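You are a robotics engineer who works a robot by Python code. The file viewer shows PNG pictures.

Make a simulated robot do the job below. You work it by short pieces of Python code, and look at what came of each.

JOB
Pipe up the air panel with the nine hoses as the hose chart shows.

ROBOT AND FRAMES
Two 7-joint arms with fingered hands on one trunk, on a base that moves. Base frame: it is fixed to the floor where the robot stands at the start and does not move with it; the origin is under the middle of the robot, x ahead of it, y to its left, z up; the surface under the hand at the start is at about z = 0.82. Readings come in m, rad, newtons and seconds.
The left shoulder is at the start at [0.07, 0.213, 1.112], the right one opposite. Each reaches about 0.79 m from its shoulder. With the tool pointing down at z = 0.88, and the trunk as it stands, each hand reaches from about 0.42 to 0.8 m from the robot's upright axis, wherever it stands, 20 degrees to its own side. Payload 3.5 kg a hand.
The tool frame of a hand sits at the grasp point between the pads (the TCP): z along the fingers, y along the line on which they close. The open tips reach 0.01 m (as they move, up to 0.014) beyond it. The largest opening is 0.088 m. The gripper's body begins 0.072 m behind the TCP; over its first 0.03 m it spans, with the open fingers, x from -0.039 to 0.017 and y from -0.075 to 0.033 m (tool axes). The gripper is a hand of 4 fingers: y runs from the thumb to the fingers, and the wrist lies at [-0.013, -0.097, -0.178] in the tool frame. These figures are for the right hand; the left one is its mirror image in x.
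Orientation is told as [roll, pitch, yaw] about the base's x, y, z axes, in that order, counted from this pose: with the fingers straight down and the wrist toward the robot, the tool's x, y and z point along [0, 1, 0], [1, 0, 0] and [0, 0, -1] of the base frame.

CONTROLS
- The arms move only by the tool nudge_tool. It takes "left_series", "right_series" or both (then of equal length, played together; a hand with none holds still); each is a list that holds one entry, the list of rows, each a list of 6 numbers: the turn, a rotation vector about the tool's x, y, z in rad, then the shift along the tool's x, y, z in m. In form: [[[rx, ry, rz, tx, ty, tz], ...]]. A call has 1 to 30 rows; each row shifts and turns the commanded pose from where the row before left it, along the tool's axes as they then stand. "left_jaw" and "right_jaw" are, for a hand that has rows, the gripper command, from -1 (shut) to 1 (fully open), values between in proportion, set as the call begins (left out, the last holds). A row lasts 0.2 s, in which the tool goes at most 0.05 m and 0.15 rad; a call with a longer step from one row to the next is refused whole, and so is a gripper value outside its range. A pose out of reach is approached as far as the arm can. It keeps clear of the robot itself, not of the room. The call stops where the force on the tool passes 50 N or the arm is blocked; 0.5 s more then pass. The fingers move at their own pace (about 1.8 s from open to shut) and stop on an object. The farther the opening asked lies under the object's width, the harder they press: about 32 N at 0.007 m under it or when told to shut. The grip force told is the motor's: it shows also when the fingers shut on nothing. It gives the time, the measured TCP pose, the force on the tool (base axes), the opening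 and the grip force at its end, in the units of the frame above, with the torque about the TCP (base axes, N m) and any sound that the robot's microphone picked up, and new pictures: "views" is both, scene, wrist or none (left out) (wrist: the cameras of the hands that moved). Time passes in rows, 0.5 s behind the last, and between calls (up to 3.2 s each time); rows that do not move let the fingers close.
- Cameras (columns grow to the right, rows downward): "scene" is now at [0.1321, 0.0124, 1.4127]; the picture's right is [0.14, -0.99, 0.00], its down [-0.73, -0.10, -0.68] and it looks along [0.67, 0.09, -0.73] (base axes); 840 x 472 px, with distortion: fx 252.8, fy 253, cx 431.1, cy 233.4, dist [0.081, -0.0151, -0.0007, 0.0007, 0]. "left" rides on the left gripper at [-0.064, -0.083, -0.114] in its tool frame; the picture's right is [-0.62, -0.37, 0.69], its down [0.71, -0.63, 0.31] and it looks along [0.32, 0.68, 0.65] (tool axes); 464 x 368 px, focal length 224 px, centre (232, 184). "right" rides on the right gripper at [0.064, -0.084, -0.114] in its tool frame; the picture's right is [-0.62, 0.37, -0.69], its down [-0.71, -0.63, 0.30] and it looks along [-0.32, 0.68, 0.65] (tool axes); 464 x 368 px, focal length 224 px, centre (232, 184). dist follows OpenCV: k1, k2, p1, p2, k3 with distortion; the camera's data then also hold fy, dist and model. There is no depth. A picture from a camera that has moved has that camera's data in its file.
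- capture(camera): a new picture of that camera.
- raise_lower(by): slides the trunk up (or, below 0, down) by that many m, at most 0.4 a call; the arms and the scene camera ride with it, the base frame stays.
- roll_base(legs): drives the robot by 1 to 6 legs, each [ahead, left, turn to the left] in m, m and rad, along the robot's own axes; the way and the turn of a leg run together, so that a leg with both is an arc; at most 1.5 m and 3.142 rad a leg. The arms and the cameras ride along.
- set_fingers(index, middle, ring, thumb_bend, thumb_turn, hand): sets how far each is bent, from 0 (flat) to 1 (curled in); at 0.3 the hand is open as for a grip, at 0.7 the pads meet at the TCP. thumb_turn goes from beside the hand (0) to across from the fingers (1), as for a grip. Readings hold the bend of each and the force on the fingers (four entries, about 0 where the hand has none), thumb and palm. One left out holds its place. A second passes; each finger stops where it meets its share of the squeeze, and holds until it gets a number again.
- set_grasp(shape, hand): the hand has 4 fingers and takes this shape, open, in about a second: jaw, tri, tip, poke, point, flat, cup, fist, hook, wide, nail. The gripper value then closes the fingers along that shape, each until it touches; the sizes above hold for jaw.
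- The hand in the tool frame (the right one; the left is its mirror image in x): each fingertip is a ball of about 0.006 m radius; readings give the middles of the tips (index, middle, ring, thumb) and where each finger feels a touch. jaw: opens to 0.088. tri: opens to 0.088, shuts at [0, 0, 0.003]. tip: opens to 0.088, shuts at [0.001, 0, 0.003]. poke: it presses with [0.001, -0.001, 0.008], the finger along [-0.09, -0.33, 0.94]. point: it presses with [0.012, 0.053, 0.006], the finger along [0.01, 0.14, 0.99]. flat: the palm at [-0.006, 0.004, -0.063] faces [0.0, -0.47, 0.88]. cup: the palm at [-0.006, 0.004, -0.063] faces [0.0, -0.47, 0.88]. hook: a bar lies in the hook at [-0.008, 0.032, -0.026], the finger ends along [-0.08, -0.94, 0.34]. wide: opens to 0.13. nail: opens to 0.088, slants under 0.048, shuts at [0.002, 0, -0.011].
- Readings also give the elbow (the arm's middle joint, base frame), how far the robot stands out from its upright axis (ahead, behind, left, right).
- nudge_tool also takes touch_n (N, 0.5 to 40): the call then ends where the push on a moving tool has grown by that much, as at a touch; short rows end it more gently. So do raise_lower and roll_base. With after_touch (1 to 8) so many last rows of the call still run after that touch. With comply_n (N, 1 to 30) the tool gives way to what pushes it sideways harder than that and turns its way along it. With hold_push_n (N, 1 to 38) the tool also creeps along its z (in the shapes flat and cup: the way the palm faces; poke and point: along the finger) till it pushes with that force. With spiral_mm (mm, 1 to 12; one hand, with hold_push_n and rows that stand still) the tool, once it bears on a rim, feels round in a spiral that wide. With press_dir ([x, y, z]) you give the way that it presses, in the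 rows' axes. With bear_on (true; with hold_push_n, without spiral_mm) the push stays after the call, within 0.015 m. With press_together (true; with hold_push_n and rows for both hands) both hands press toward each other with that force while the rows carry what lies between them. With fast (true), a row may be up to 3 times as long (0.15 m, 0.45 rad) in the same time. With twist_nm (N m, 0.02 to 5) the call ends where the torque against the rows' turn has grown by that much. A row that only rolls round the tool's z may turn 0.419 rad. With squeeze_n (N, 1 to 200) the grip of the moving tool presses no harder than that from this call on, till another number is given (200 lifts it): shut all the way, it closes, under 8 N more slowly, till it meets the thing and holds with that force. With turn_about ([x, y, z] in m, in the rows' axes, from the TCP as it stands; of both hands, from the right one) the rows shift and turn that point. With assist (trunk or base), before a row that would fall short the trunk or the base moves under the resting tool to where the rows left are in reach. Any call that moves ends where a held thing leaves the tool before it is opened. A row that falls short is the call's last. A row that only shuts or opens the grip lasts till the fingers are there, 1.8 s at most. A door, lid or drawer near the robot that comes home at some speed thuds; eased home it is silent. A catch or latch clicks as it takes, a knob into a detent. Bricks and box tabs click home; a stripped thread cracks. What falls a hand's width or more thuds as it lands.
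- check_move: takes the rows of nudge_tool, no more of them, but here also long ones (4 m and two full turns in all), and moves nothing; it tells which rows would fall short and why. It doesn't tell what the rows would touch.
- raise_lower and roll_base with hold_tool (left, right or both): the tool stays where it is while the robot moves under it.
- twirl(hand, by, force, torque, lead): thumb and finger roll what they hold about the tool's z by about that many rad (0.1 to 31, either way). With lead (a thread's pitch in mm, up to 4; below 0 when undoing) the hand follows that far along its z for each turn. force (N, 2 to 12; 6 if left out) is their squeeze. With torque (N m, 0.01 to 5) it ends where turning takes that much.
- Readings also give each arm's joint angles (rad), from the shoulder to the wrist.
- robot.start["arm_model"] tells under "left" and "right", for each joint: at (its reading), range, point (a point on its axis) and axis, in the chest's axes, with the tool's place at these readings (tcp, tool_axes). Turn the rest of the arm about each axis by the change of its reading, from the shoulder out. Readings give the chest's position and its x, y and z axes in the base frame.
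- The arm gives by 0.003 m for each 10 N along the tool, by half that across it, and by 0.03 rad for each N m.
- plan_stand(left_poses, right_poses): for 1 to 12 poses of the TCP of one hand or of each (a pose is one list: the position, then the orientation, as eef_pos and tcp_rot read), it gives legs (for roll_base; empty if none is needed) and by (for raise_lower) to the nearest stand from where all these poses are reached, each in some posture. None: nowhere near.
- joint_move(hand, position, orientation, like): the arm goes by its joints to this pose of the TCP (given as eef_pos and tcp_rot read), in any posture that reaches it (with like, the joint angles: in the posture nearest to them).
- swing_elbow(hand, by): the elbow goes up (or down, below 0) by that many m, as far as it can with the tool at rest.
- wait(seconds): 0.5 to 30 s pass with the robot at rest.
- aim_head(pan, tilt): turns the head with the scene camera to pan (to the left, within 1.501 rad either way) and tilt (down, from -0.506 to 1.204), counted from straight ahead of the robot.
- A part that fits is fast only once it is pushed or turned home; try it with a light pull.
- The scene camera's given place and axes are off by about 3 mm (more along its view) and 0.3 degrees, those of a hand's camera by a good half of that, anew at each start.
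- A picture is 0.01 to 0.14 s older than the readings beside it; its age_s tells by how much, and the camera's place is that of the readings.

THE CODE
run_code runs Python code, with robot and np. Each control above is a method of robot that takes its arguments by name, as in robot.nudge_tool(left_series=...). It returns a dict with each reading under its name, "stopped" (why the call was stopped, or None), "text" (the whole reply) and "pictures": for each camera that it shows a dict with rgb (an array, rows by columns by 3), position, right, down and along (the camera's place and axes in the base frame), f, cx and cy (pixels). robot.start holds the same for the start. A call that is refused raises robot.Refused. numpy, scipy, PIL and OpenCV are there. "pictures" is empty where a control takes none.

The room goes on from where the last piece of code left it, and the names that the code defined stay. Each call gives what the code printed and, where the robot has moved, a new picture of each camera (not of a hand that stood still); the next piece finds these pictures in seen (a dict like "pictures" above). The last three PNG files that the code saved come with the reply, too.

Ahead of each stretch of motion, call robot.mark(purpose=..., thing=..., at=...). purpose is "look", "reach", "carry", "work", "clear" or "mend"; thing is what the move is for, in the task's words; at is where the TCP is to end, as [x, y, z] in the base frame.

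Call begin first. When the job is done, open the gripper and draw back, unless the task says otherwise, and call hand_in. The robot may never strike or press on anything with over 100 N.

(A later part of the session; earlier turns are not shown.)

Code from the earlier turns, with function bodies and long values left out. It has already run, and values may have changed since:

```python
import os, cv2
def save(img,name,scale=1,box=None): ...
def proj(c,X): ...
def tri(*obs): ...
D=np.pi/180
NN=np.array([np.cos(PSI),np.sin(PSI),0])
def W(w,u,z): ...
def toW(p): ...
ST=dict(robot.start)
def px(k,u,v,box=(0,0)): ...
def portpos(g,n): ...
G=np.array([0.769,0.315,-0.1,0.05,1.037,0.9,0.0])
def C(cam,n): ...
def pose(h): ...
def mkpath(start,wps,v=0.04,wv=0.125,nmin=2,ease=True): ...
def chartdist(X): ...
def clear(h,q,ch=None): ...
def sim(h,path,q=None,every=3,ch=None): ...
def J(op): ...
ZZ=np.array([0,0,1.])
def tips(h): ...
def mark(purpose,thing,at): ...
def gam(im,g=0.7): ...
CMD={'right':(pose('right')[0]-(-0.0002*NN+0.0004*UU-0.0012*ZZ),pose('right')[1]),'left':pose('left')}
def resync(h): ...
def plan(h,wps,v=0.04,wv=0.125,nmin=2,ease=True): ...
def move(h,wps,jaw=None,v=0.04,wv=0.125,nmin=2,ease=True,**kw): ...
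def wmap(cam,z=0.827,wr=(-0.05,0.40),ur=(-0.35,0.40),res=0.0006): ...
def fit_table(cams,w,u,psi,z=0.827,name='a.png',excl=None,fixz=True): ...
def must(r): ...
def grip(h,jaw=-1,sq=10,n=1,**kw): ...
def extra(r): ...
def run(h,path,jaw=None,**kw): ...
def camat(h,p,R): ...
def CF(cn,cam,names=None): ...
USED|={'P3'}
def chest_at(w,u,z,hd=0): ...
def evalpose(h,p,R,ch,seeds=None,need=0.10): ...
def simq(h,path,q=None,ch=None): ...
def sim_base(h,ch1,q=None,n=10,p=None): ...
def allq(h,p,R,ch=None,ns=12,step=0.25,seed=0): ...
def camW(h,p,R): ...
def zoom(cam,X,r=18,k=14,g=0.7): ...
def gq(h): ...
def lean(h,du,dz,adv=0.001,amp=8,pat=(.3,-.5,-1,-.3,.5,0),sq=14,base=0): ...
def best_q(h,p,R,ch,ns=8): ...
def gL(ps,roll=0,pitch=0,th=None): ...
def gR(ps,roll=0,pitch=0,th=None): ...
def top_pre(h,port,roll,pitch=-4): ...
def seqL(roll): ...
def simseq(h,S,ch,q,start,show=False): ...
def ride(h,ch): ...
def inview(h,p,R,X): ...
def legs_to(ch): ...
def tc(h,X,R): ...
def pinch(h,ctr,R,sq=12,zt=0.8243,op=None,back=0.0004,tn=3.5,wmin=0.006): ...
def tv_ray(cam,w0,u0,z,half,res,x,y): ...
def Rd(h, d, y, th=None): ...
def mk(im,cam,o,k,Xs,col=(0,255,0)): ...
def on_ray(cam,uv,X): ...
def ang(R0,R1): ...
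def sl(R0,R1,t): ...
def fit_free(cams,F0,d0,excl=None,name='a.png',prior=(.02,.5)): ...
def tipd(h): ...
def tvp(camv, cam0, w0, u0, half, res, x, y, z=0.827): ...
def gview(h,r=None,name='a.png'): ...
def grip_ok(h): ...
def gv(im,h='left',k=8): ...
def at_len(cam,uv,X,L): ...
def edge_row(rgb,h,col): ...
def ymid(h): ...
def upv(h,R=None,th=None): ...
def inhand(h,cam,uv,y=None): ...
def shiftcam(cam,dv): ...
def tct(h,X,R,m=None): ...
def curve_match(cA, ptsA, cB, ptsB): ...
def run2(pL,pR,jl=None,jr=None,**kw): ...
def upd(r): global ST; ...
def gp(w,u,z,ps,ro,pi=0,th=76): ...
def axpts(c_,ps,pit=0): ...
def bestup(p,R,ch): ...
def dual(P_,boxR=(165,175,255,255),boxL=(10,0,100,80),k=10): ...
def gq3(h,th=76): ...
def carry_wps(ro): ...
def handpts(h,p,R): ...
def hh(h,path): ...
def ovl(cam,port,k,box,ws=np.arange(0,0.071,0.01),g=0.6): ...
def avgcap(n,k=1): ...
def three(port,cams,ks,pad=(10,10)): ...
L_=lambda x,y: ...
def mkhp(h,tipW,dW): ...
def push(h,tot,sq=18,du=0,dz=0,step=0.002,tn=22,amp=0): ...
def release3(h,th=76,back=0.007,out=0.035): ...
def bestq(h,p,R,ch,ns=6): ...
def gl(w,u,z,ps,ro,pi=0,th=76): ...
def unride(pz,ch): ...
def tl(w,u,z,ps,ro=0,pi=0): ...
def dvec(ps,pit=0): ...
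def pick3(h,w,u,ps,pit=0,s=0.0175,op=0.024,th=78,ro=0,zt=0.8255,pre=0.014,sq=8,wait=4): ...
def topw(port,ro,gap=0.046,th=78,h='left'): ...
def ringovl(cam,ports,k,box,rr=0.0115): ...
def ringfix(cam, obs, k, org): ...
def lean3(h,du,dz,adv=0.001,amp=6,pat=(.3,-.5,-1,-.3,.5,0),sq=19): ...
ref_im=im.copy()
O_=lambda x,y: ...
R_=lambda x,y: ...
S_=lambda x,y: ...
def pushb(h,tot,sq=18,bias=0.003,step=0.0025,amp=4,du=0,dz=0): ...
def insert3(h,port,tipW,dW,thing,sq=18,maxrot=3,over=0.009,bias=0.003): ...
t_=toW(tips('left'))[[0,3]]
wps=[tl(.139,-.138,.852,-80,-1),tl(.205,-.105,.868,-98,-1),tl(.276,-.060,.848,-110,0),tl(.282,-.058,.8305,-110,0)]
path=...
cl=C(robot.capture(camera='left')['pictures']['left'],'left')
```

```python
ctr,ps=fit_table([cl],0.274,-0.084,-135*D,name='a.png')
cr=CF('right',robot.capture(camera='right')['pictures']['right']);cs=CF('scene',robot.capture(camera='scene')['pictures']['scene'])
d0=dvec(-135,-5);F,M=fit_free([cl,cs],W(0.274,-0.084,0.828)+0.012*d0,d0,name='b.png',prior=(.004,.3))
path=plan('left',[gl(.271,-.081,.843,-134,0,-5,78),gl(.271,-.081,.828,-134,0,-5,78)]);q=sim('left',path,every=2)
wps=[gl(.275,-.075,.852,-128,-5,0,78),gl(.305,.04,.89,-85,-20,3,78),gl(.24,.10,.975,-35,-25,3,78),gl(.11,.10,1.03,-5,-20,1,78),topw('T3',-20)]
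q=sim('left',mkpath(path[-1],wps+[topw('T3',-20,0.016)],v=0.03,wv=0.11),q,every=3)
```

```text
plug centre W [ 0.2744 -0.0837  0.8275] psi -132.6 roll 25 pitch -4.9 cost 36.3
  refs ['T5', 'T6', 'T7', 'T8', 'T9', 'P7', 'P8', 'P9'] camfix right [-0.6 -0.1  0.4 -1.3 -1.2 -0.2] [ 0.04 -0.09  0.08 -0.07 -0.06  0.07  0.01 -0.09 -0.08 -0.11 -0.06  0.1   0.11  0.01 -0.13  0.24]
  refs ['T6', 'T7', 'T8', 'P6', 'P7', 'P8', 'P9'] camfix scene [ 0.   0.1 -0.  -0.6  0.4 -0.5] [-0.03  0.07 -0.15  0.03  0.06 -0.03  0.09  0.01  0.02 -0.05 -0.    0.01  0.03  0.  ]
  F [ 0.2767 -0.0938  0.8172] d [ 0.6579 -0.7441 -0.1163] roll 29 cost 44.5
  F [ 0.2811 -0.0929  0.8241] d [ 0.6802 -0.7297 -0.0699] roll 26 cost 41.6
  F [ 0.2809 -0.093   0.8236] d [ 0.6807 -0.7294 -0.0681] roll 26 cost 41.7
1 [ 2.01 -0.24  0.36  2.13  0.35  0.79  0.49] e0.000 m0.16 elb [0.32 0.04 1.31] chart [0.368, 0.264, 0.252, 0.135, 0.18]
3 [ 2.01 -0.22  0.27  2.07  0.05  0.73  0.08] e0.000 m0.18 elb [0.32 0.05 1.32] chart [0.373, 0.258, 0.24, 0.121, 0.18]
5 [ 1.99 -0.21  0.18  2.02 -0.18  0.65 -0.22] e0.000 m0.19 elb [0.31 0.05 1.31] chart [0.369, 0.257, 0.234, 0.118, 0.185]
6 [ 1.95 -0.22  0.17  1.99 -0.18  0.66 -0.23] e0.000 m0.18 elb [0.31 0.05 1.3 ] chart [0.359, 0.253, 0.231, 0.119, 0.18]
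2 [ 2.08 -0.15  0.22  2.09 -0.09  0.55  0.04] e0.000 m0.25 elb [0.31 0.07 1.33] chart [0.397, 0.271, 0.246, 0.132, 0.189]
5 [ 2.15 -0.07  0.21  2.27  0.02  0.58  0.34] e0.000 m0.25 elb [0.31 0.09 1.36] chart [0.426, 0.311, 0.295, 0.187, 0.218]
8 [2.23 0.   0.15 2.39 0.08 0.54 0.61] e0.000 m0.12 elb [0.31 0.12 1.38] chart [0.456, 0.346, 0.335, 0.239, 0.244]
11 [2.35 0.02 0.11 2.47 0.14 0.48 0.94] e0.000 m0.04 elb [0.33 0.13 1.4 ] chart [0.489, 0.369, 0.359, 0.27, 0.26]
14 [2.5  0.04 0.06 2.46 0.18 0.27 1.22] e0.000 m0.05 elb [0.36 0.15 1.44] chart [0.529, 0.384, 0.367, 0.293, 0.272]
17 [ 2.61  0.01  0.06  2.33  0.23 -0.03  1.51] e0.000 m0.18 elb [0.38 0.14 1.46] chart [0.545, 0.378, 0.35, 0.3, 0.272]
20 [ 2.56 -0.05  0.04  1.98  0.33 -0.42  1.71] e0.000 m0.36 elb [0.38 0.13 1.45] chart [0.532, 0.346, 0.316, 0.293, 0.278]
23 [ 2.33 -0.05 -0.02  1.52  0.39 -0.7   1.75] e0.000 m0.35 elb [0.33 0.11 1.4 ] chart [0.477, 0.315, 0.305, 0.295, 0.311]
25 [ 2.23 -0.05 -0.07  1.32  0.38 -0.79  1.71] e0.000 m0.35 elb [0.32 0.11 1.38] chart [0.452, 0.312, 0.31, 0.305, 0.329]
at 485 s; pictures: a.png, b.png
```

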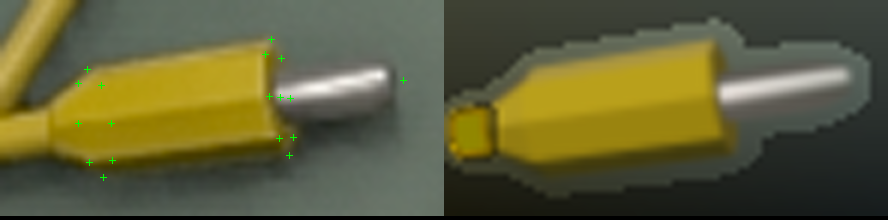

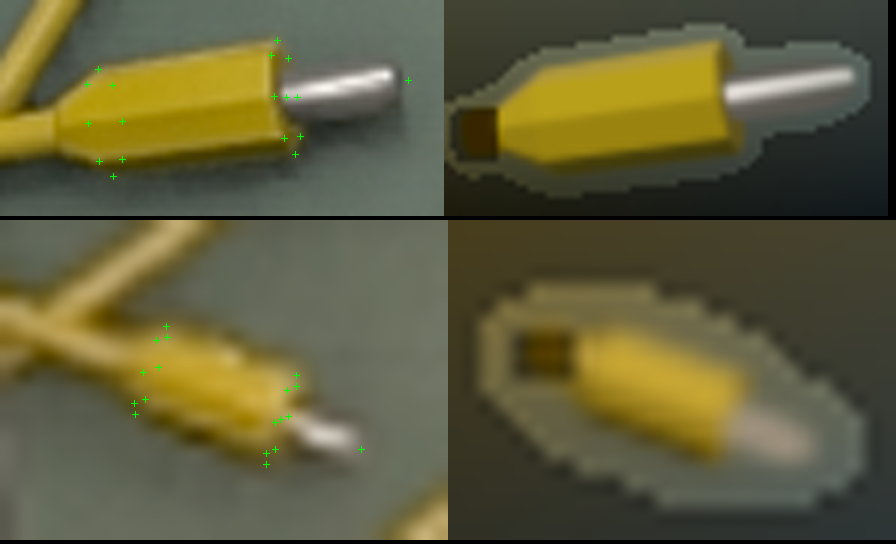

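```python
r=must(move('left',[gl(.2715,-.0805,.846,-133,1,-4,78)],jaw=J(0.021),v=0.012,wv=0.11))
cl=C(robot.capture(camera='left')['pictures']['left'],'left');ctr,ps=fit_table([cl],0.2744,-0.0837,-133*D,name=None)
save(wmap(cl,wr=(0.22,0.33),ur=(-0.14,-0.02),res=0.0002),'b.png');print(toW(tips('left'))[[0,1,3]])
```

```text
left W[ 0.2709 -0.0799  0.8466] F[-0.1, -1.1, -0.4] w0.0212 grip0.0 stop=None err [ 0.3  0.5 -1.8] 0.003 
   q [ 1.99 -0.17  0.21  2.05 -0.16  0.69 -0.25] elb [0.31 0.06 1.31] chart [0.374, 0.262, 0.238, 0.116, 0.188] chestz 1.2191
plug centre W [ 0.2674 -0.0879  0.8182] psi -136.2 roll 32 pitch -0.3 cost 130.8
[[ 0.2656 -0.0955  0.844 ]
 [ 0.2551 -0.0845  0.8429]
 [ 0.2822 -0.0691  0.8444]]
at 487 s; pictures: scene, left, b.png
```

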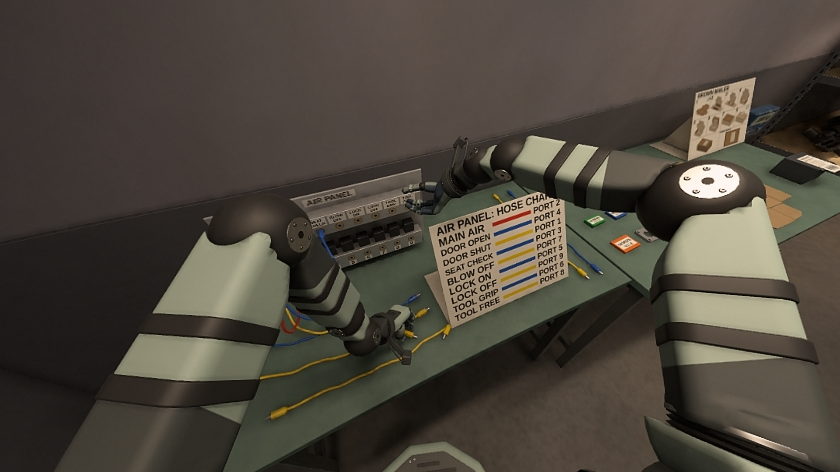

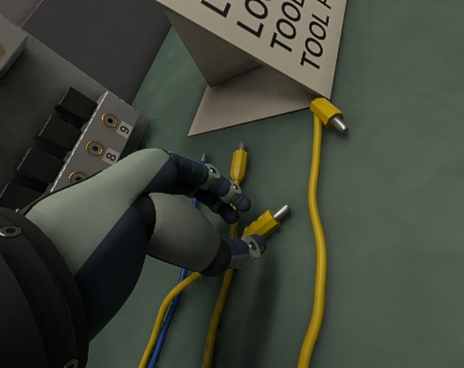

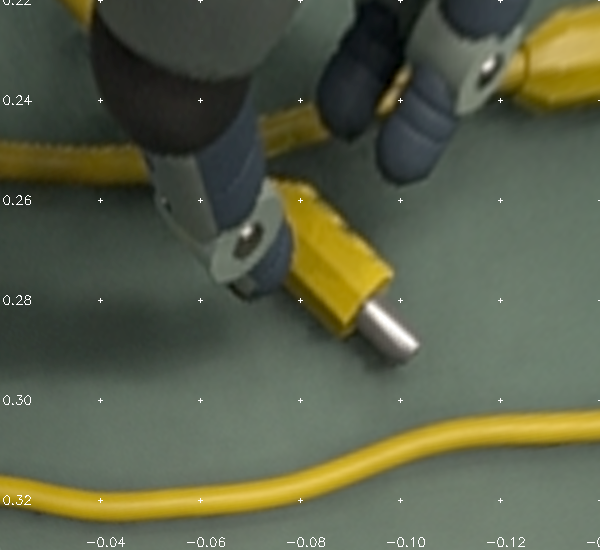

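```python
r=pick3('left',0.2735,-0.0835,-134,pit=-3,s=0.0165,op=0.021,ro=1,pre=0.03)
im=r['pictures']['left']['rgb'];save(np.hstack([cv2.resize(gam(x[:,::-1][175:255,165:255],0.6),None,fx=9,fy=9,interpolation=cv2.INTER_CUBIC) for x in (ref_im,im)]),'a.png')
```

```text
above [[0.2656, -0.0955, 0.844], [0.2551, -0.0845, 0.8429], [0.2822, -0.0691, 0.8444]] 0.0212
left W[ 0.269  -0.0805  0.83  ] F[0.7, 0.3, 0.1] w0.0198 grip8.4 stop=stopped in row 6 (left hand): the force on the tool changed by as much as was asked; the commanded pose now lies on the row's line, as far along as the tool got err [-0.3 -0.1  1.6] 0.003 
   q [ 1.92 -0.16  0.18  2.   -0.22  0.69 -0.31] elb [0.3  0.07 1.29] chart [0.362, 0.26, 0.235, 0.118, 0.183] chestz 1.2191
   down [[0.2644, -0.0946, 0.8296], [0.255, -0.0853, 0.8274], [0.2778, -0.0731, 0.829]]
left W[ 0.2693 -0.0802  0.831 ] F[0.4, 0.3, 0.6] w0.0151 grip5.4 stop=None 
   q [ 1.93 -0.15  0.18  2.   -0.23  0.69 -0.31] elb [0.3  0.07 1.29] chart [0.362, 0.261, 0.236, 0.118, 0.184] chestz 1.2191
   tips [-0.008, 0.0118, 0.0034] [0.0, -0.011, 0.002] ff [1.4, 1.6, 0.0, 0.0, 2.9, 0.1] touch [[-0.0065, 0.008, 0.0025], [0.005, 0.0084, 0.0032], None, [-0.0009, -0.0058, 0.0024]] t 490.1
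   gq3 (out,fwd) [(-0.6, -1.7), (1.0, 2.6), (0.2, 1.0)] ff [1.4, 1.6, 0.0, 0.0, 2.9, 0.1] tips [[-8.0, 11.8, 3.4], [7.3, 12.0, 1.7], [0.0, -11.0, 2.0]] w 0.0151 grip 5.4
at 490 s; pictures: scene, left, a.png
```

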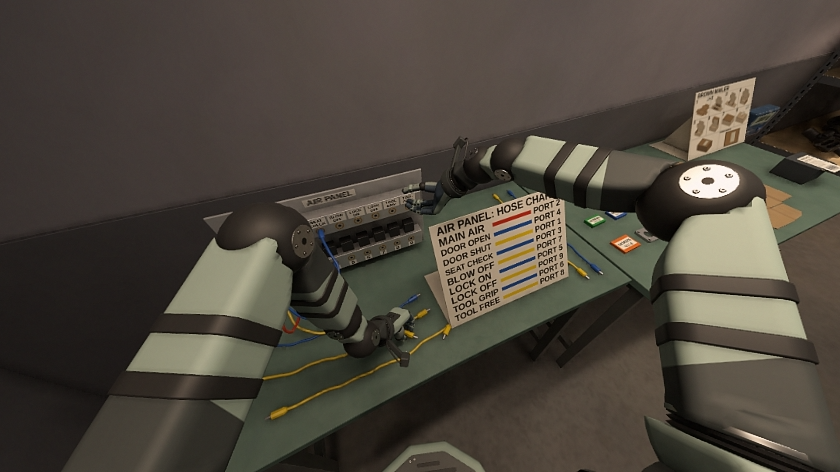

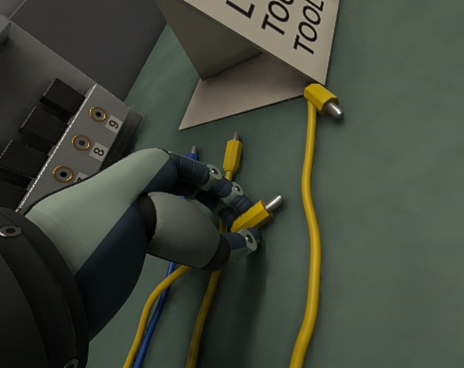

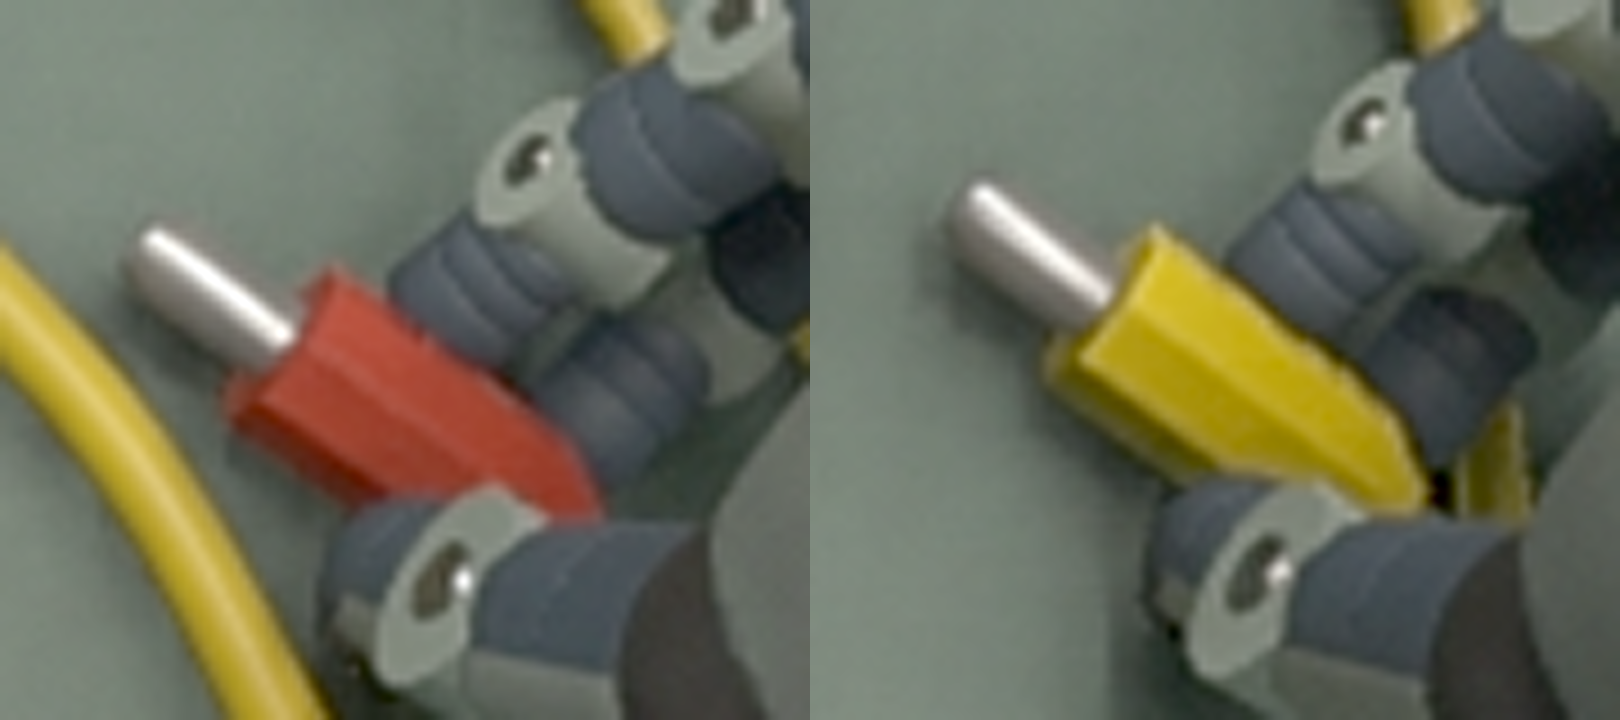

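```python
ref_im=im.copy();resync('left')
wps=[gl(.272,-.074,.850,-128,-5,0,78),gl(.283,.035,.885,-88,-25,3,78),gl(.235,.10,.975,-38,-30,3,78),gl(.115,.10,1.04,-5,-20,0,78),topw('T3',-18,0.046,80)]
path=[CMD['left']]*2+plan('left',wps,v=0.03,wv=0.11);x=simq('left',path);print(x)
if x[1]>0.05:
    mark('carry','yellow hose into DOOR SHUT',topw('T3',-18,0.016)[0])
    r=must(run('left',path,views='both'));gq3('left',78)
    cl=C(r['pictures']['left'],'left');cs=CF('scene',r['pictures']['scene']);cr=CF('right',robot.capture(camera='right')['pictures']['right'],['T5','T6','T7','T8','T9'])
    ims,bs=three('T3',[cl,cr,cs],[8,16,18],(22,22));print(bs,[i.shape for i in ims]);save(ringovl(cl,['T3'],8,bs[0]),'a.png');save(ims[1],'b.png');save(ims[2],'c.png')
```

```text
(array([ 2.2951, -0.056 , -0.0056,  1.4498,  0.4607, -0.758 ,  1.6842]), 0.13, 0.236, 0.0)
left W[0.0449 0.0994 1.0291] F[0.7, 0.7, -0.6] w0.0126 grip5.7 stop=None err [-1.8 -1.9 -2.5] 0.006 
   q [ 2.29 -0.05  0.01  1.44  0.48 -0.76  1.68] elb [0.33 0.11 1.39] chart [0.468, 0.305, 0.3, 0.292, 0.309] chestz 1.2201
   gq3 (out,fwd) [(0.3, 0.7), (-0.6, 1.4), (0.3, 0.2)] ff [1.9, 2.1, 0.1, 0.1, 3.8, 0.0] tips [[-6.7, 12.1, 3.0], [6.5, 10.9, 3.2], [-1.1, -11.2, 1.9]] w 0.0126 grip 5.7
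  refs ['T5', 'T6', 'T7', 'T8', 'P5', 'P6', 'P7', 'P8', 'P9'] camfix scene [-0.   0.1 -0.  -0.6  0.3 -0.3] [-0.03 -0.01 -0.03  0.03 -0.1  -0.02 -0.    0.    0.03 -0.06  0.1   0.02  0.01  0.05 -0.03  0.02  0.07  0.01]
  refs ['T5', 'T6', 'T7', 'T8', 'T9'] camfix right [-0.6  0.1  0.  -0.1 -0.9 -0.7] [ 0.05  0.07 -0.01  0.06  0.07 -0.27 -0.06  0.07 -0.1   0.07]
[(197, 157, 318, 264), (138, 240, 216, 301), (277, 214, 324, 277)] [(856, 968, 3), (976, 1248, 3), (1134, 846, 3)]
at 496 s; pictures: scene, left, a.png, b.png, c.png
```

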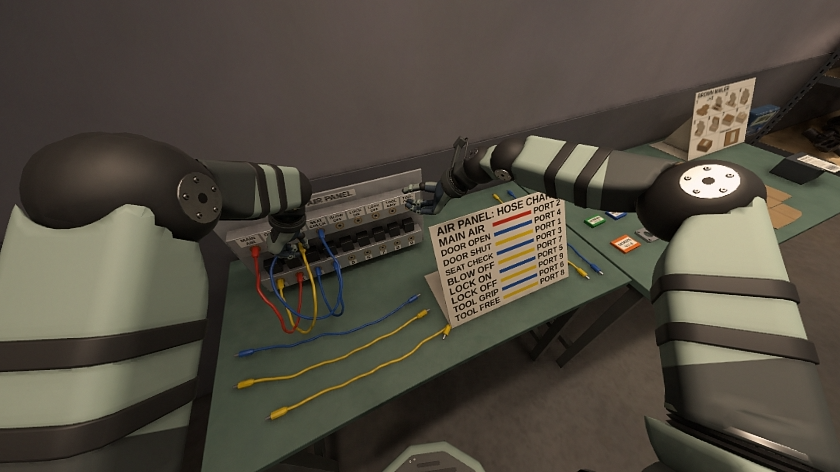

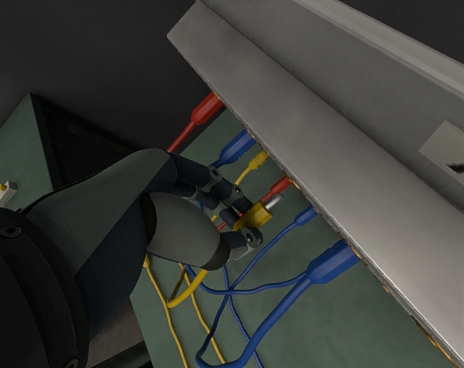

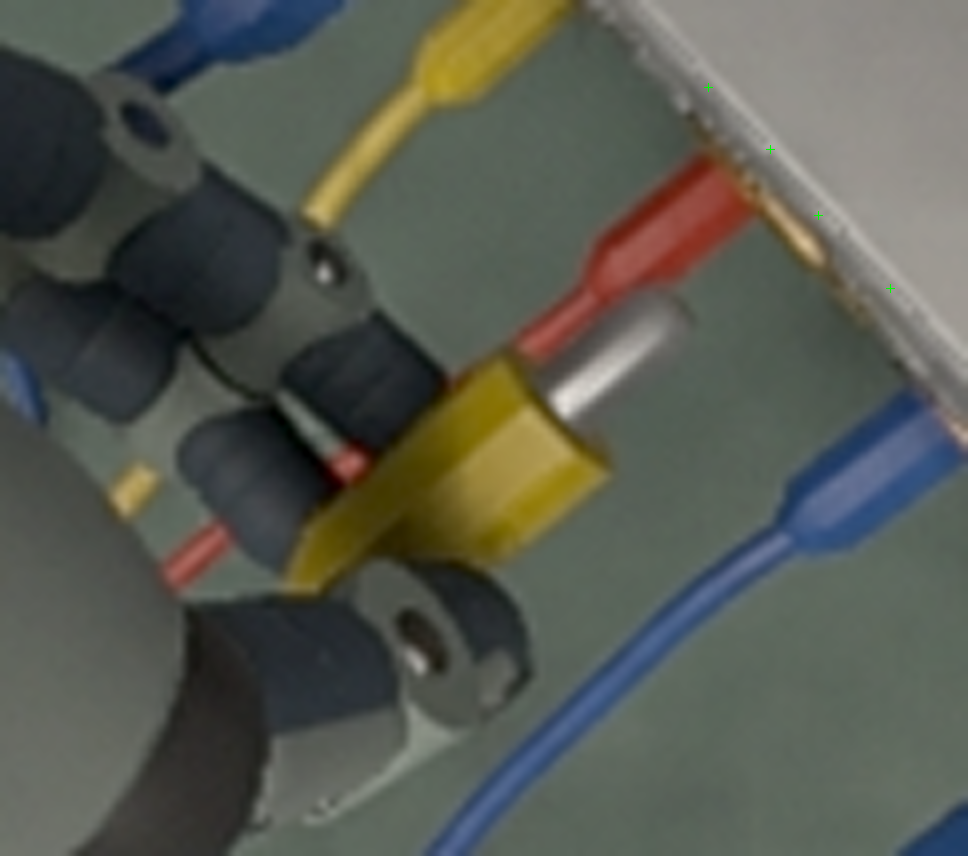

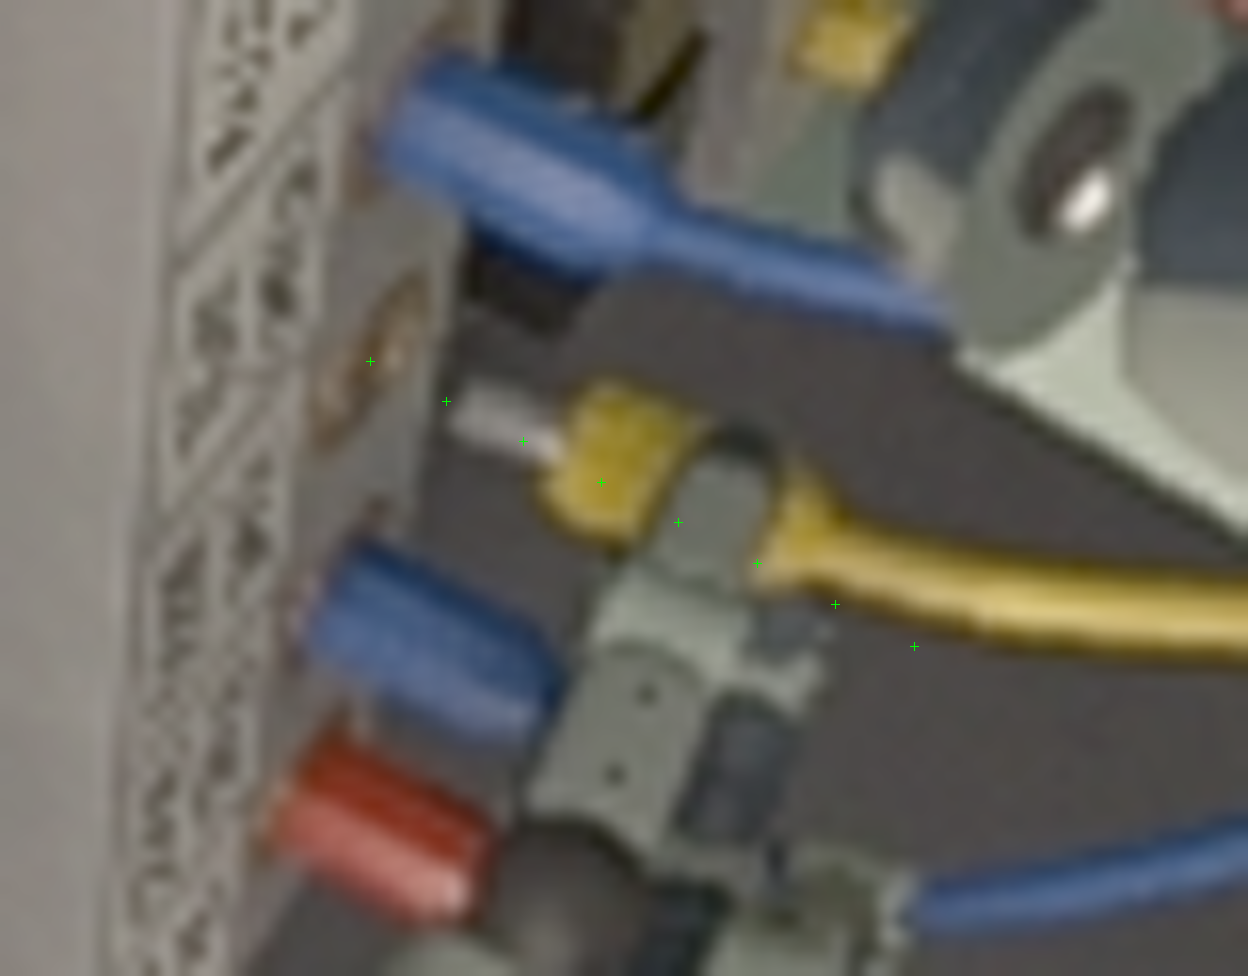

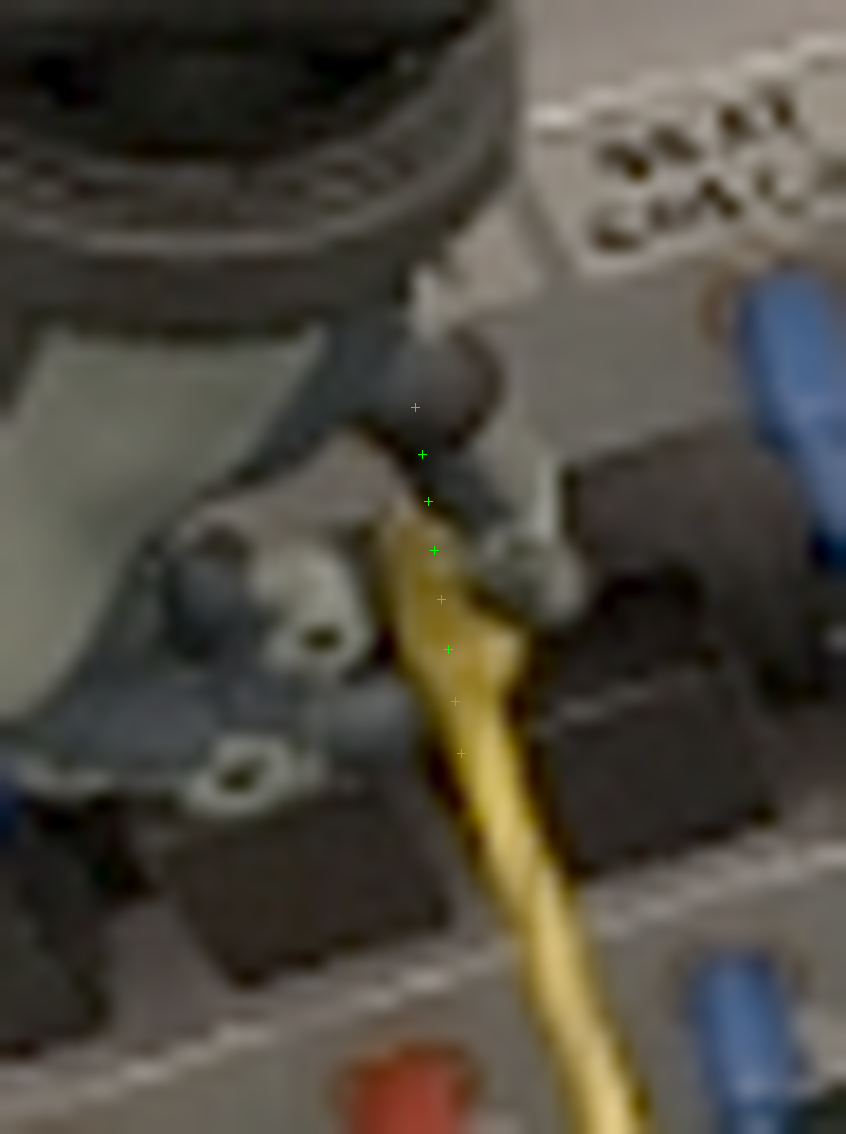

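```python
cl2=ringfix(cl,{'T3':((690,125),(870,325))},8,bs[0][:2])
cr2=ringfix(cr,{'T3':((425,278),(318,450))},16,bs[1][:2])
O_=lambda x,y:(cl2,*px(8,x,y,bs[0][:2]));R_=lambda x,y:(cr2,*px(16,x,y,bs[1][:2]));S_=lambda x,y:(cs,*px(18,x,y,bs[2][:2]))
for n,o in (('tip',[O_(678,305),R_(448,403)]),('front',[O_(555,412),R_(568,447)]),('rear',[R_(825,548),S_(478,725)])):
    X,e=tri(*o);print(n,toW(X),e)
print(toW(tips('left')))
save(ringovl(cl2,['T1','T2','T3','T4','T5','P2','P3'],5,(190,70,440,330)),'a.png')
```

```text
shift W [-3.1  1.3  0.4] [ 0. -0.]
shift W [-0.3 -0.2 -0.2] [-0. -0.]
tip [0.0103 0.0997 1.0286] [0.0004, 0.0004]
front [0.0246 0.0999 1.0265] [0.0003, 0.0003]
rear [0.0564 0.1002 1.0213] [0.0016, 0.0016]
[[0.0378 0.1103 1.0237]
 [0.0507 0.1084 1.0216]
 [0.0759 0.1123 1.0777]
 [0.0435 0.0882 1.031 ]]
at 496 s; pictures: a.png
```

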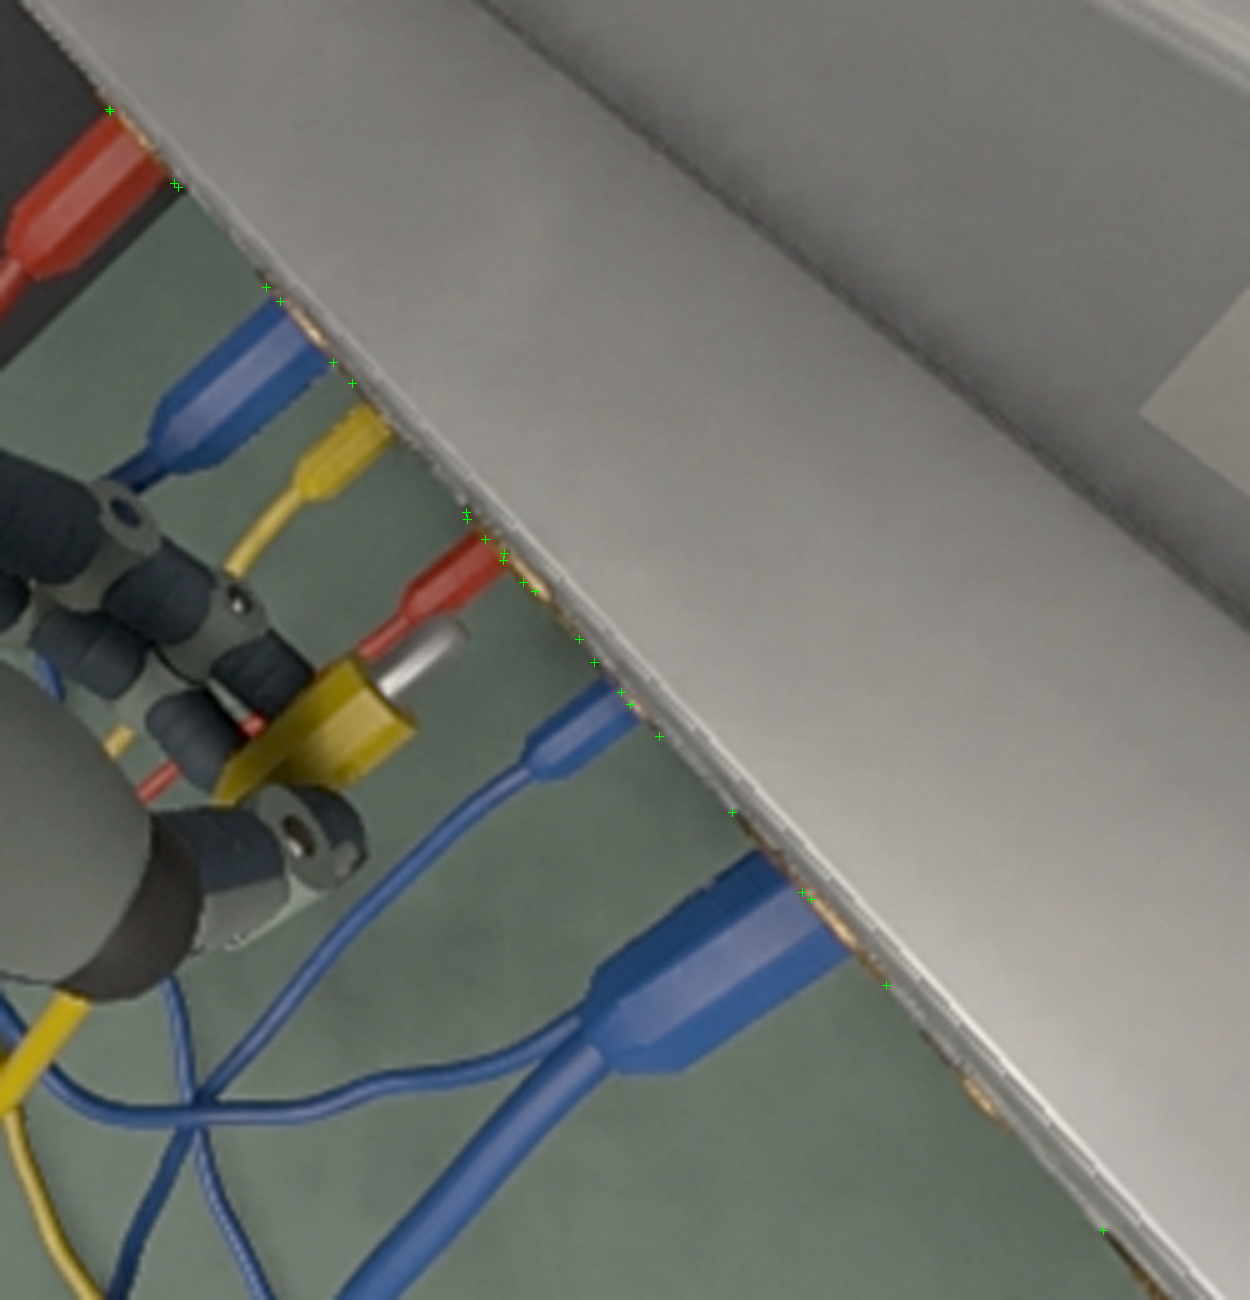

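```python
hp,ok=insert3('left','T3',(0.0103,0.0997,1.0286),(-0.993,0.02,0.115),'yellow hose into DOOR SHUT',maxrot=4);print(ok)
cr=C(robot.capture(camera='right')['pictures']['right'],'right');save(ovl(cr,'T3',16,bs[1]),'a.png')
```

```text
T [-0.034   0.0005  0.0068] d [-0.997 -0.015  0.07 ]
left W[0.032  0.1024 1.0333] F[-1.3, 1.2, 0.0] w0.0126 grip5.2 stop=None err [1.5 2.  1.9] 0.004 
   q [ 2.23 -0.05 -0.04  1.3   0.46 -0.9   1.6 ] elb [0.32 0.11 1.38] chart [0.452, 0.308, 0.307, 0.301, 0.321] chestz 1.2201
   gq3 (out,fwd) [(-0.3, 0.5), (-0.3, 1.4), (0.6, 0.4)] ff [1.9, 2.3, 0.0, 0.1, 3.9, 0.1] tips [[-6.7, 12.1, 3.0], [6.5, 10.9, 3.2], [-1.1, -11.2, 1.9]] w 0.0126 grip 5.2
tip now [-0.0025  0.102   1.0305]
left W[0.0162 0.0993 1.0327] F[-11.7, 3.3, 1.5] w0.0108 grip17.7 stop=None err [5.2 2.2 0.9] 0.010 
   q [ 2.15 -0.06 -0.07  1.15  0.46 -0.98  1.56] elb [0.31 0.11 1.36] chart [0.433, 0.304, 0.304, 0.305, 0.328] chestz 1.2191
   >> heard: snap
   extra: ['heard: snap']
F w,u,z [11.9849  2.0352  1.5   ]
   gq3 (out,fwd) [(-0.1, -1.0), (-0.5, 0.8), (1.5, 0.1)] ff [8.7, 10.1, 0.0, 0.0, 17.4, 0.1] tips [[-6.6, 11.1, 3.2], [7.3, 10.9, 2.2], [0.6, -9.2, 0.7]] w 0.0108 grip 17.7
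tip now [-0.0183  0.0988  1.0295]
True
at 501 s; pictures: scene, left, a.png
```

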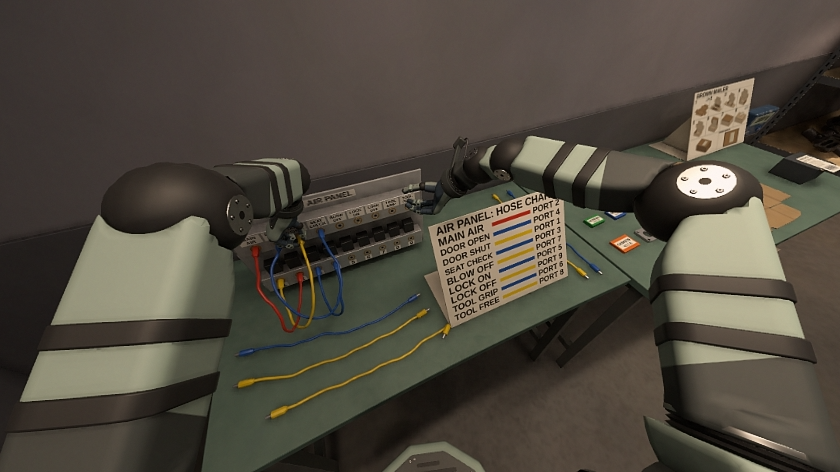

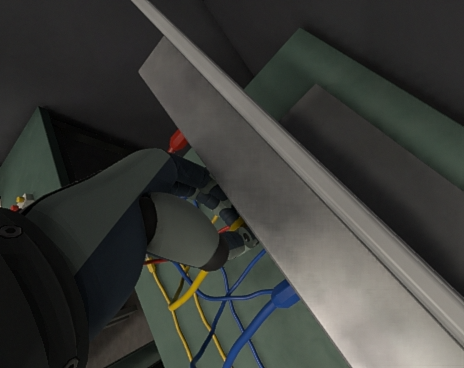

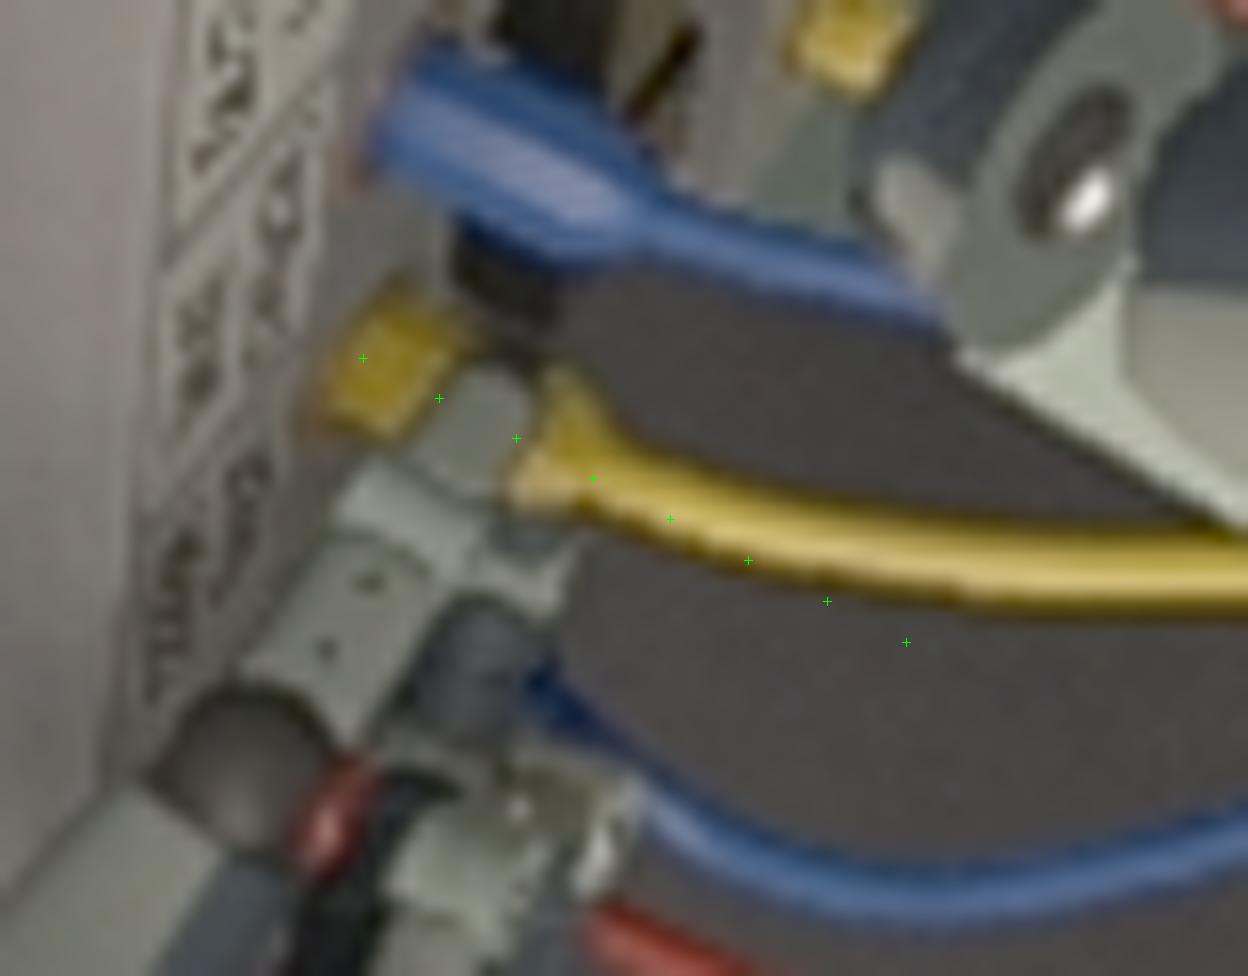

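```python
path=release3('left',80,out=0.045);mark('clear','yellow hose in DOOR SHUT',path[-1][0])
r=must(run('left',path,jaw=J(0.022)));resync('left');USED.add('T3');resync('right')
for ro,th,w,u,z in ((110,78,0.08,-0.225,1.11),(105,70,0.08,-0.22,1.12),(100,72,0.085,-0.22,1.11)):
    P=gp(w,u,z,0,ro,0,th);x=simq('right',plan('right',[P]));print(ro,camW('right',*P),np.round(x[0],2),x[1:],clear('right',x[0]),np.round(proj(camat('right',*P),np.array([portpos(G,n)-0.02*NN for n in ('P5','P7','P9')]))).tolist())
def bpre(port,ro,gap=0.043,pi=-2.5): u=toW(portpos(G,port))[1];return tl(gap,u,0.888,0,ro,pi)
S=[('hover',[gl(.08,.03,1.10,-25,-20,0,66),tl(.15,-.085,1.0,-70,-8),tl(.17,-.135,.865,-88,-2)]),('pick',[tl(.176,-.134,.828,-88,-2)])]
q=np.array(ST['left_joint angles']);st=CMD['left']
for n,wps in S: pth=mkpath(st,wps);q,m,c,e=simq('left',pth,q);st=pth[-1];print(n,np.round(q,2),m,c,e)
for port,ro in (('P5',-18),('P6',-20),('P7',-45),('P8',-55),('P9',-70),('P9',-80)):
    u=toW(portpos(G,port))[1];pth=mkpath(st,[tl(.17,-.12,.86,-80,-5),tl(.12,(u-.1)/2,.89,-35,ro*.7),bpre(port,ro),bpre(port,ro,0.012)]);x=simq('left',pth,q);print(port,ro,np.round(x[0],2),x[1:],clear('left',x[0]),camW('left',*pth[-1]))
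```

```text
left W[0.0308 0.1123 1.0821] F[0.9, -0.2, -0.1] w0.0228 grip0.1 stop=None err [ 2.4 -0.9  0.7] 0.007 
   q [ 2.31 -0.05 -0.08  1.28  0.48 -1.    1.52] elb [0.33 0.12 1.4 ] chart [0.473, 0.341, 0.341, 0.324, 0.347] chestz 1.2189
110 [ 0.0419 -0.3731  1.1449] [ 1.49  0.21  1.24  0.33 -0.   -1.55  1.46] (0.23, 0.06, 0.007) [np.float64(0.277), np.float64(0.089), np.float64(0.06), np.float64(0.058), np.float64(0.122)] [[218.0, 116.0], [240.0, 85.0], [277.0, 32.0]]
105 [ 0.06   -0.3684  1.1666] [ 1.64  0.39  1.18  0.76  0.1  -1.22  1.48] (0.72, 0.086, 0.0) [np.float64(0.32), np.float64(0.127), np.float64(0.086), np.float64(0.071), np.float64(0.126)] [[219.0, 132.0], [237.0, 99.0], [265.0, 43.0]]
100 [ 0.0604 -0.363   1.1695] [ 1.68  0.37  1.1   0.76  0.13 -1.22  1.42] (0.73, 0.092, 0.0) [np.float64(0.323), np.float64(0.133), np.float64(0.092), np.float64(0.066), np.float64(0.127)] [[205.0, 143.0], [223.0, 110.0], [252.0, 57.0]]
hover [ 1.88 -0.29  0.06  1.77 -0.16  0.83  0.88] 0.11 0.2 0.0
pick [ 1.76 -0.29  0.04  1.69 -0.15  0.86  0.88] 0.11 0.198 0.0
P5 -18 [ 1.66 -0.09  0.61  0.98  1.15  0.04  1.85] (0.15, 0.117, 0.0) [np.float64(0.324), np.float64(0.117), np.float64(0.117), np.float64(0.147), np.float64(0.2)] [ 0.0409 -0.0395  1.0372]
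P6 -20 [ 1.57 -0.24  0.59  0.69  1.17 -0.07  1.78] (0.15, 0.077, 0.0) [np.float64(0.295), np.float64(0.077), np.float64(0.077), np.float64(0.104), np.float64(0.167)] [ 0.0408 -0.0843  1.0385]
P7 -45 [ 1.68 -0.05  0.69  1.02  0.82  0.03  2.07] (0.15, 0.114, 0.0) [np.float64(0.332), np.float64(0.118), np.float64(0.114), np.float64(0.119), np.float64(0.178)] [ 0.0408 -0.0681  1.039 ]
P8 -55 [ 1.63 -0.09  0.73  0.92  0.71  0.02  2.12] (0.15, 0.093, 0.0) [np.float64(0.32), np.float64(0.104), np.float64(0.095), np.float64(0.097), np.float64(0.163)] [ 0.0412 -0.0925  1.0312]
P9 -70 [ 1.56 -0.08  0.78  0.86  0.49  0.07  2.19] (0.15, 0.082, 0.0) [np.float64(0.314), np.float64(0.104), np.float64(0.088), np.float64(0.088), np.float64(0.161)] [ 0.042  -0.1078  1.0115]
P9 -80 [1.54 0.02 0.78 0.97 0.3  0.15 2.22] (0.15, 0.104, 0.0) [np.float64(0.33), np.float64(0.135), np.float64(0.111), np.float64(0.111), np.float64(0.179)] [ 0.0428 -0.088   0.9937]
at 503 s; pictures: scene, left
```

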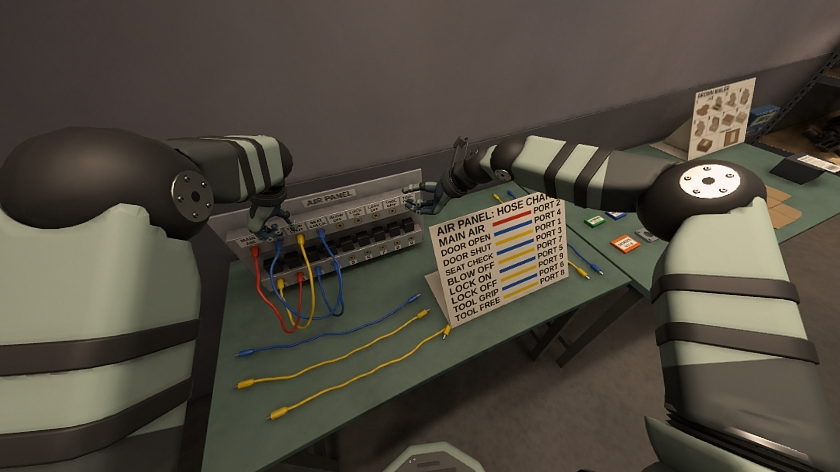

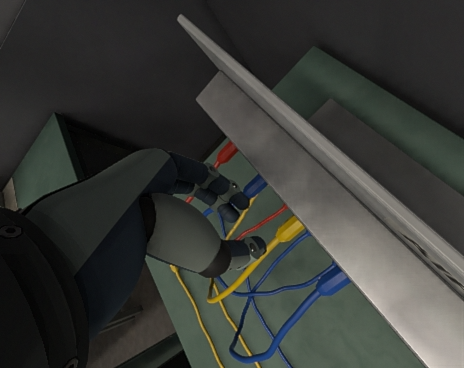

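```python
def hclear(h,p,R):
    P_=handpts(h,p,R);Wp=toW(P_);d1=min(chartdist(x) for x in P_)
    d2=min(np.hypot(np.hypot(w-0.155,max(0,z-1.084)),u-np.clip(u,-0.619,-0.197)) for w,u,z in Wp);return round(float(min(d1,d2)),3),round(float(Wp[:,0].min()),3)
print('now',hclear('right',*pose('right')))
for ro,th,w,u,z in ((102,71,0.06,-0.22,1.125),(102,74,0.055,-0.22,1.12),(100,72,0.065,-0.21,1.135),(95,70,0.06,-0.225,1.125)):
    P=gp(w,u,z,0,ro,0,th);x=simq('right',plan('right',[P]));print(ro,camW('right',*P),np.round(x[0],2),x[1:],hclear('right',*P),np.round(proj(camat('right',*P),np.array([portpos(G,n)-0.02*NN for n in ('P5','P7','P9')]))).tolist())
for port,ro in (('P5',-18),('P6',-20),('P7',-45),('P8',-55),('P9',-70),('P9',-80)): print(port,ro,hclear('left',*bpre(port,ro)),hclear('left',*bpre(port,ro,0.012)))
```

```text
now (0.017, 0.09)
102 [ 0.0377 -0.3654  1.1794] [ 1.61  0.21  1.13  0.41  0.1  -1.39  1.48] (0.38, 0.104, 0.0) (0.024, 0.038) [[223.0, 142.0], [243.0, 111.0], [275.0, 60.0]]
102 [ 0.0259 -0.3641  1.1746] [ 1.52  0.05  1.13  0.06 -0.   -1.59  1.53] (0.03, 0.097, 0.01) (0.033, 0.026) [[221.0, 142.0], [243.0, 112.0], [278.0, 63.0]]
100 [ 0.0404 -0.353   1.1945] [ 1.68  0.25  1.11  0.56  0.14 -1.32  1.47] (0.52, 0.119, 0.0) (0.021, 0.04) [[221.0, 139.0], [242.0, 105.0], [276.0, 53.0]]
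95 [ 0.04   -0.363   1.1966] [ 1.7   0.24  1.03  0.53  0.16 -1.3   1.44] (0.5, 0.124, 0.0) (0.022, 0.04) [[213.0, 161.0], [232.0, 129.0], [261.0, 82.0]]
P5 -18 (0.139, 0.045) (0.144, 0.014)
P6 -20 (0.093, 0.045) (0.099, 0.014)
P7 -45 (0.072, 0.044) (0.09, 0.013)
P8 -55 (0.043, 0.044) (0.063, 0.013)
P9 -70 (0.022, 0.044) (0.049, 0.013)
P9 -80 (0.033, 0.044) (0.055, 0.013)
at 503 s; pictures: none, as the robot has not moved
```

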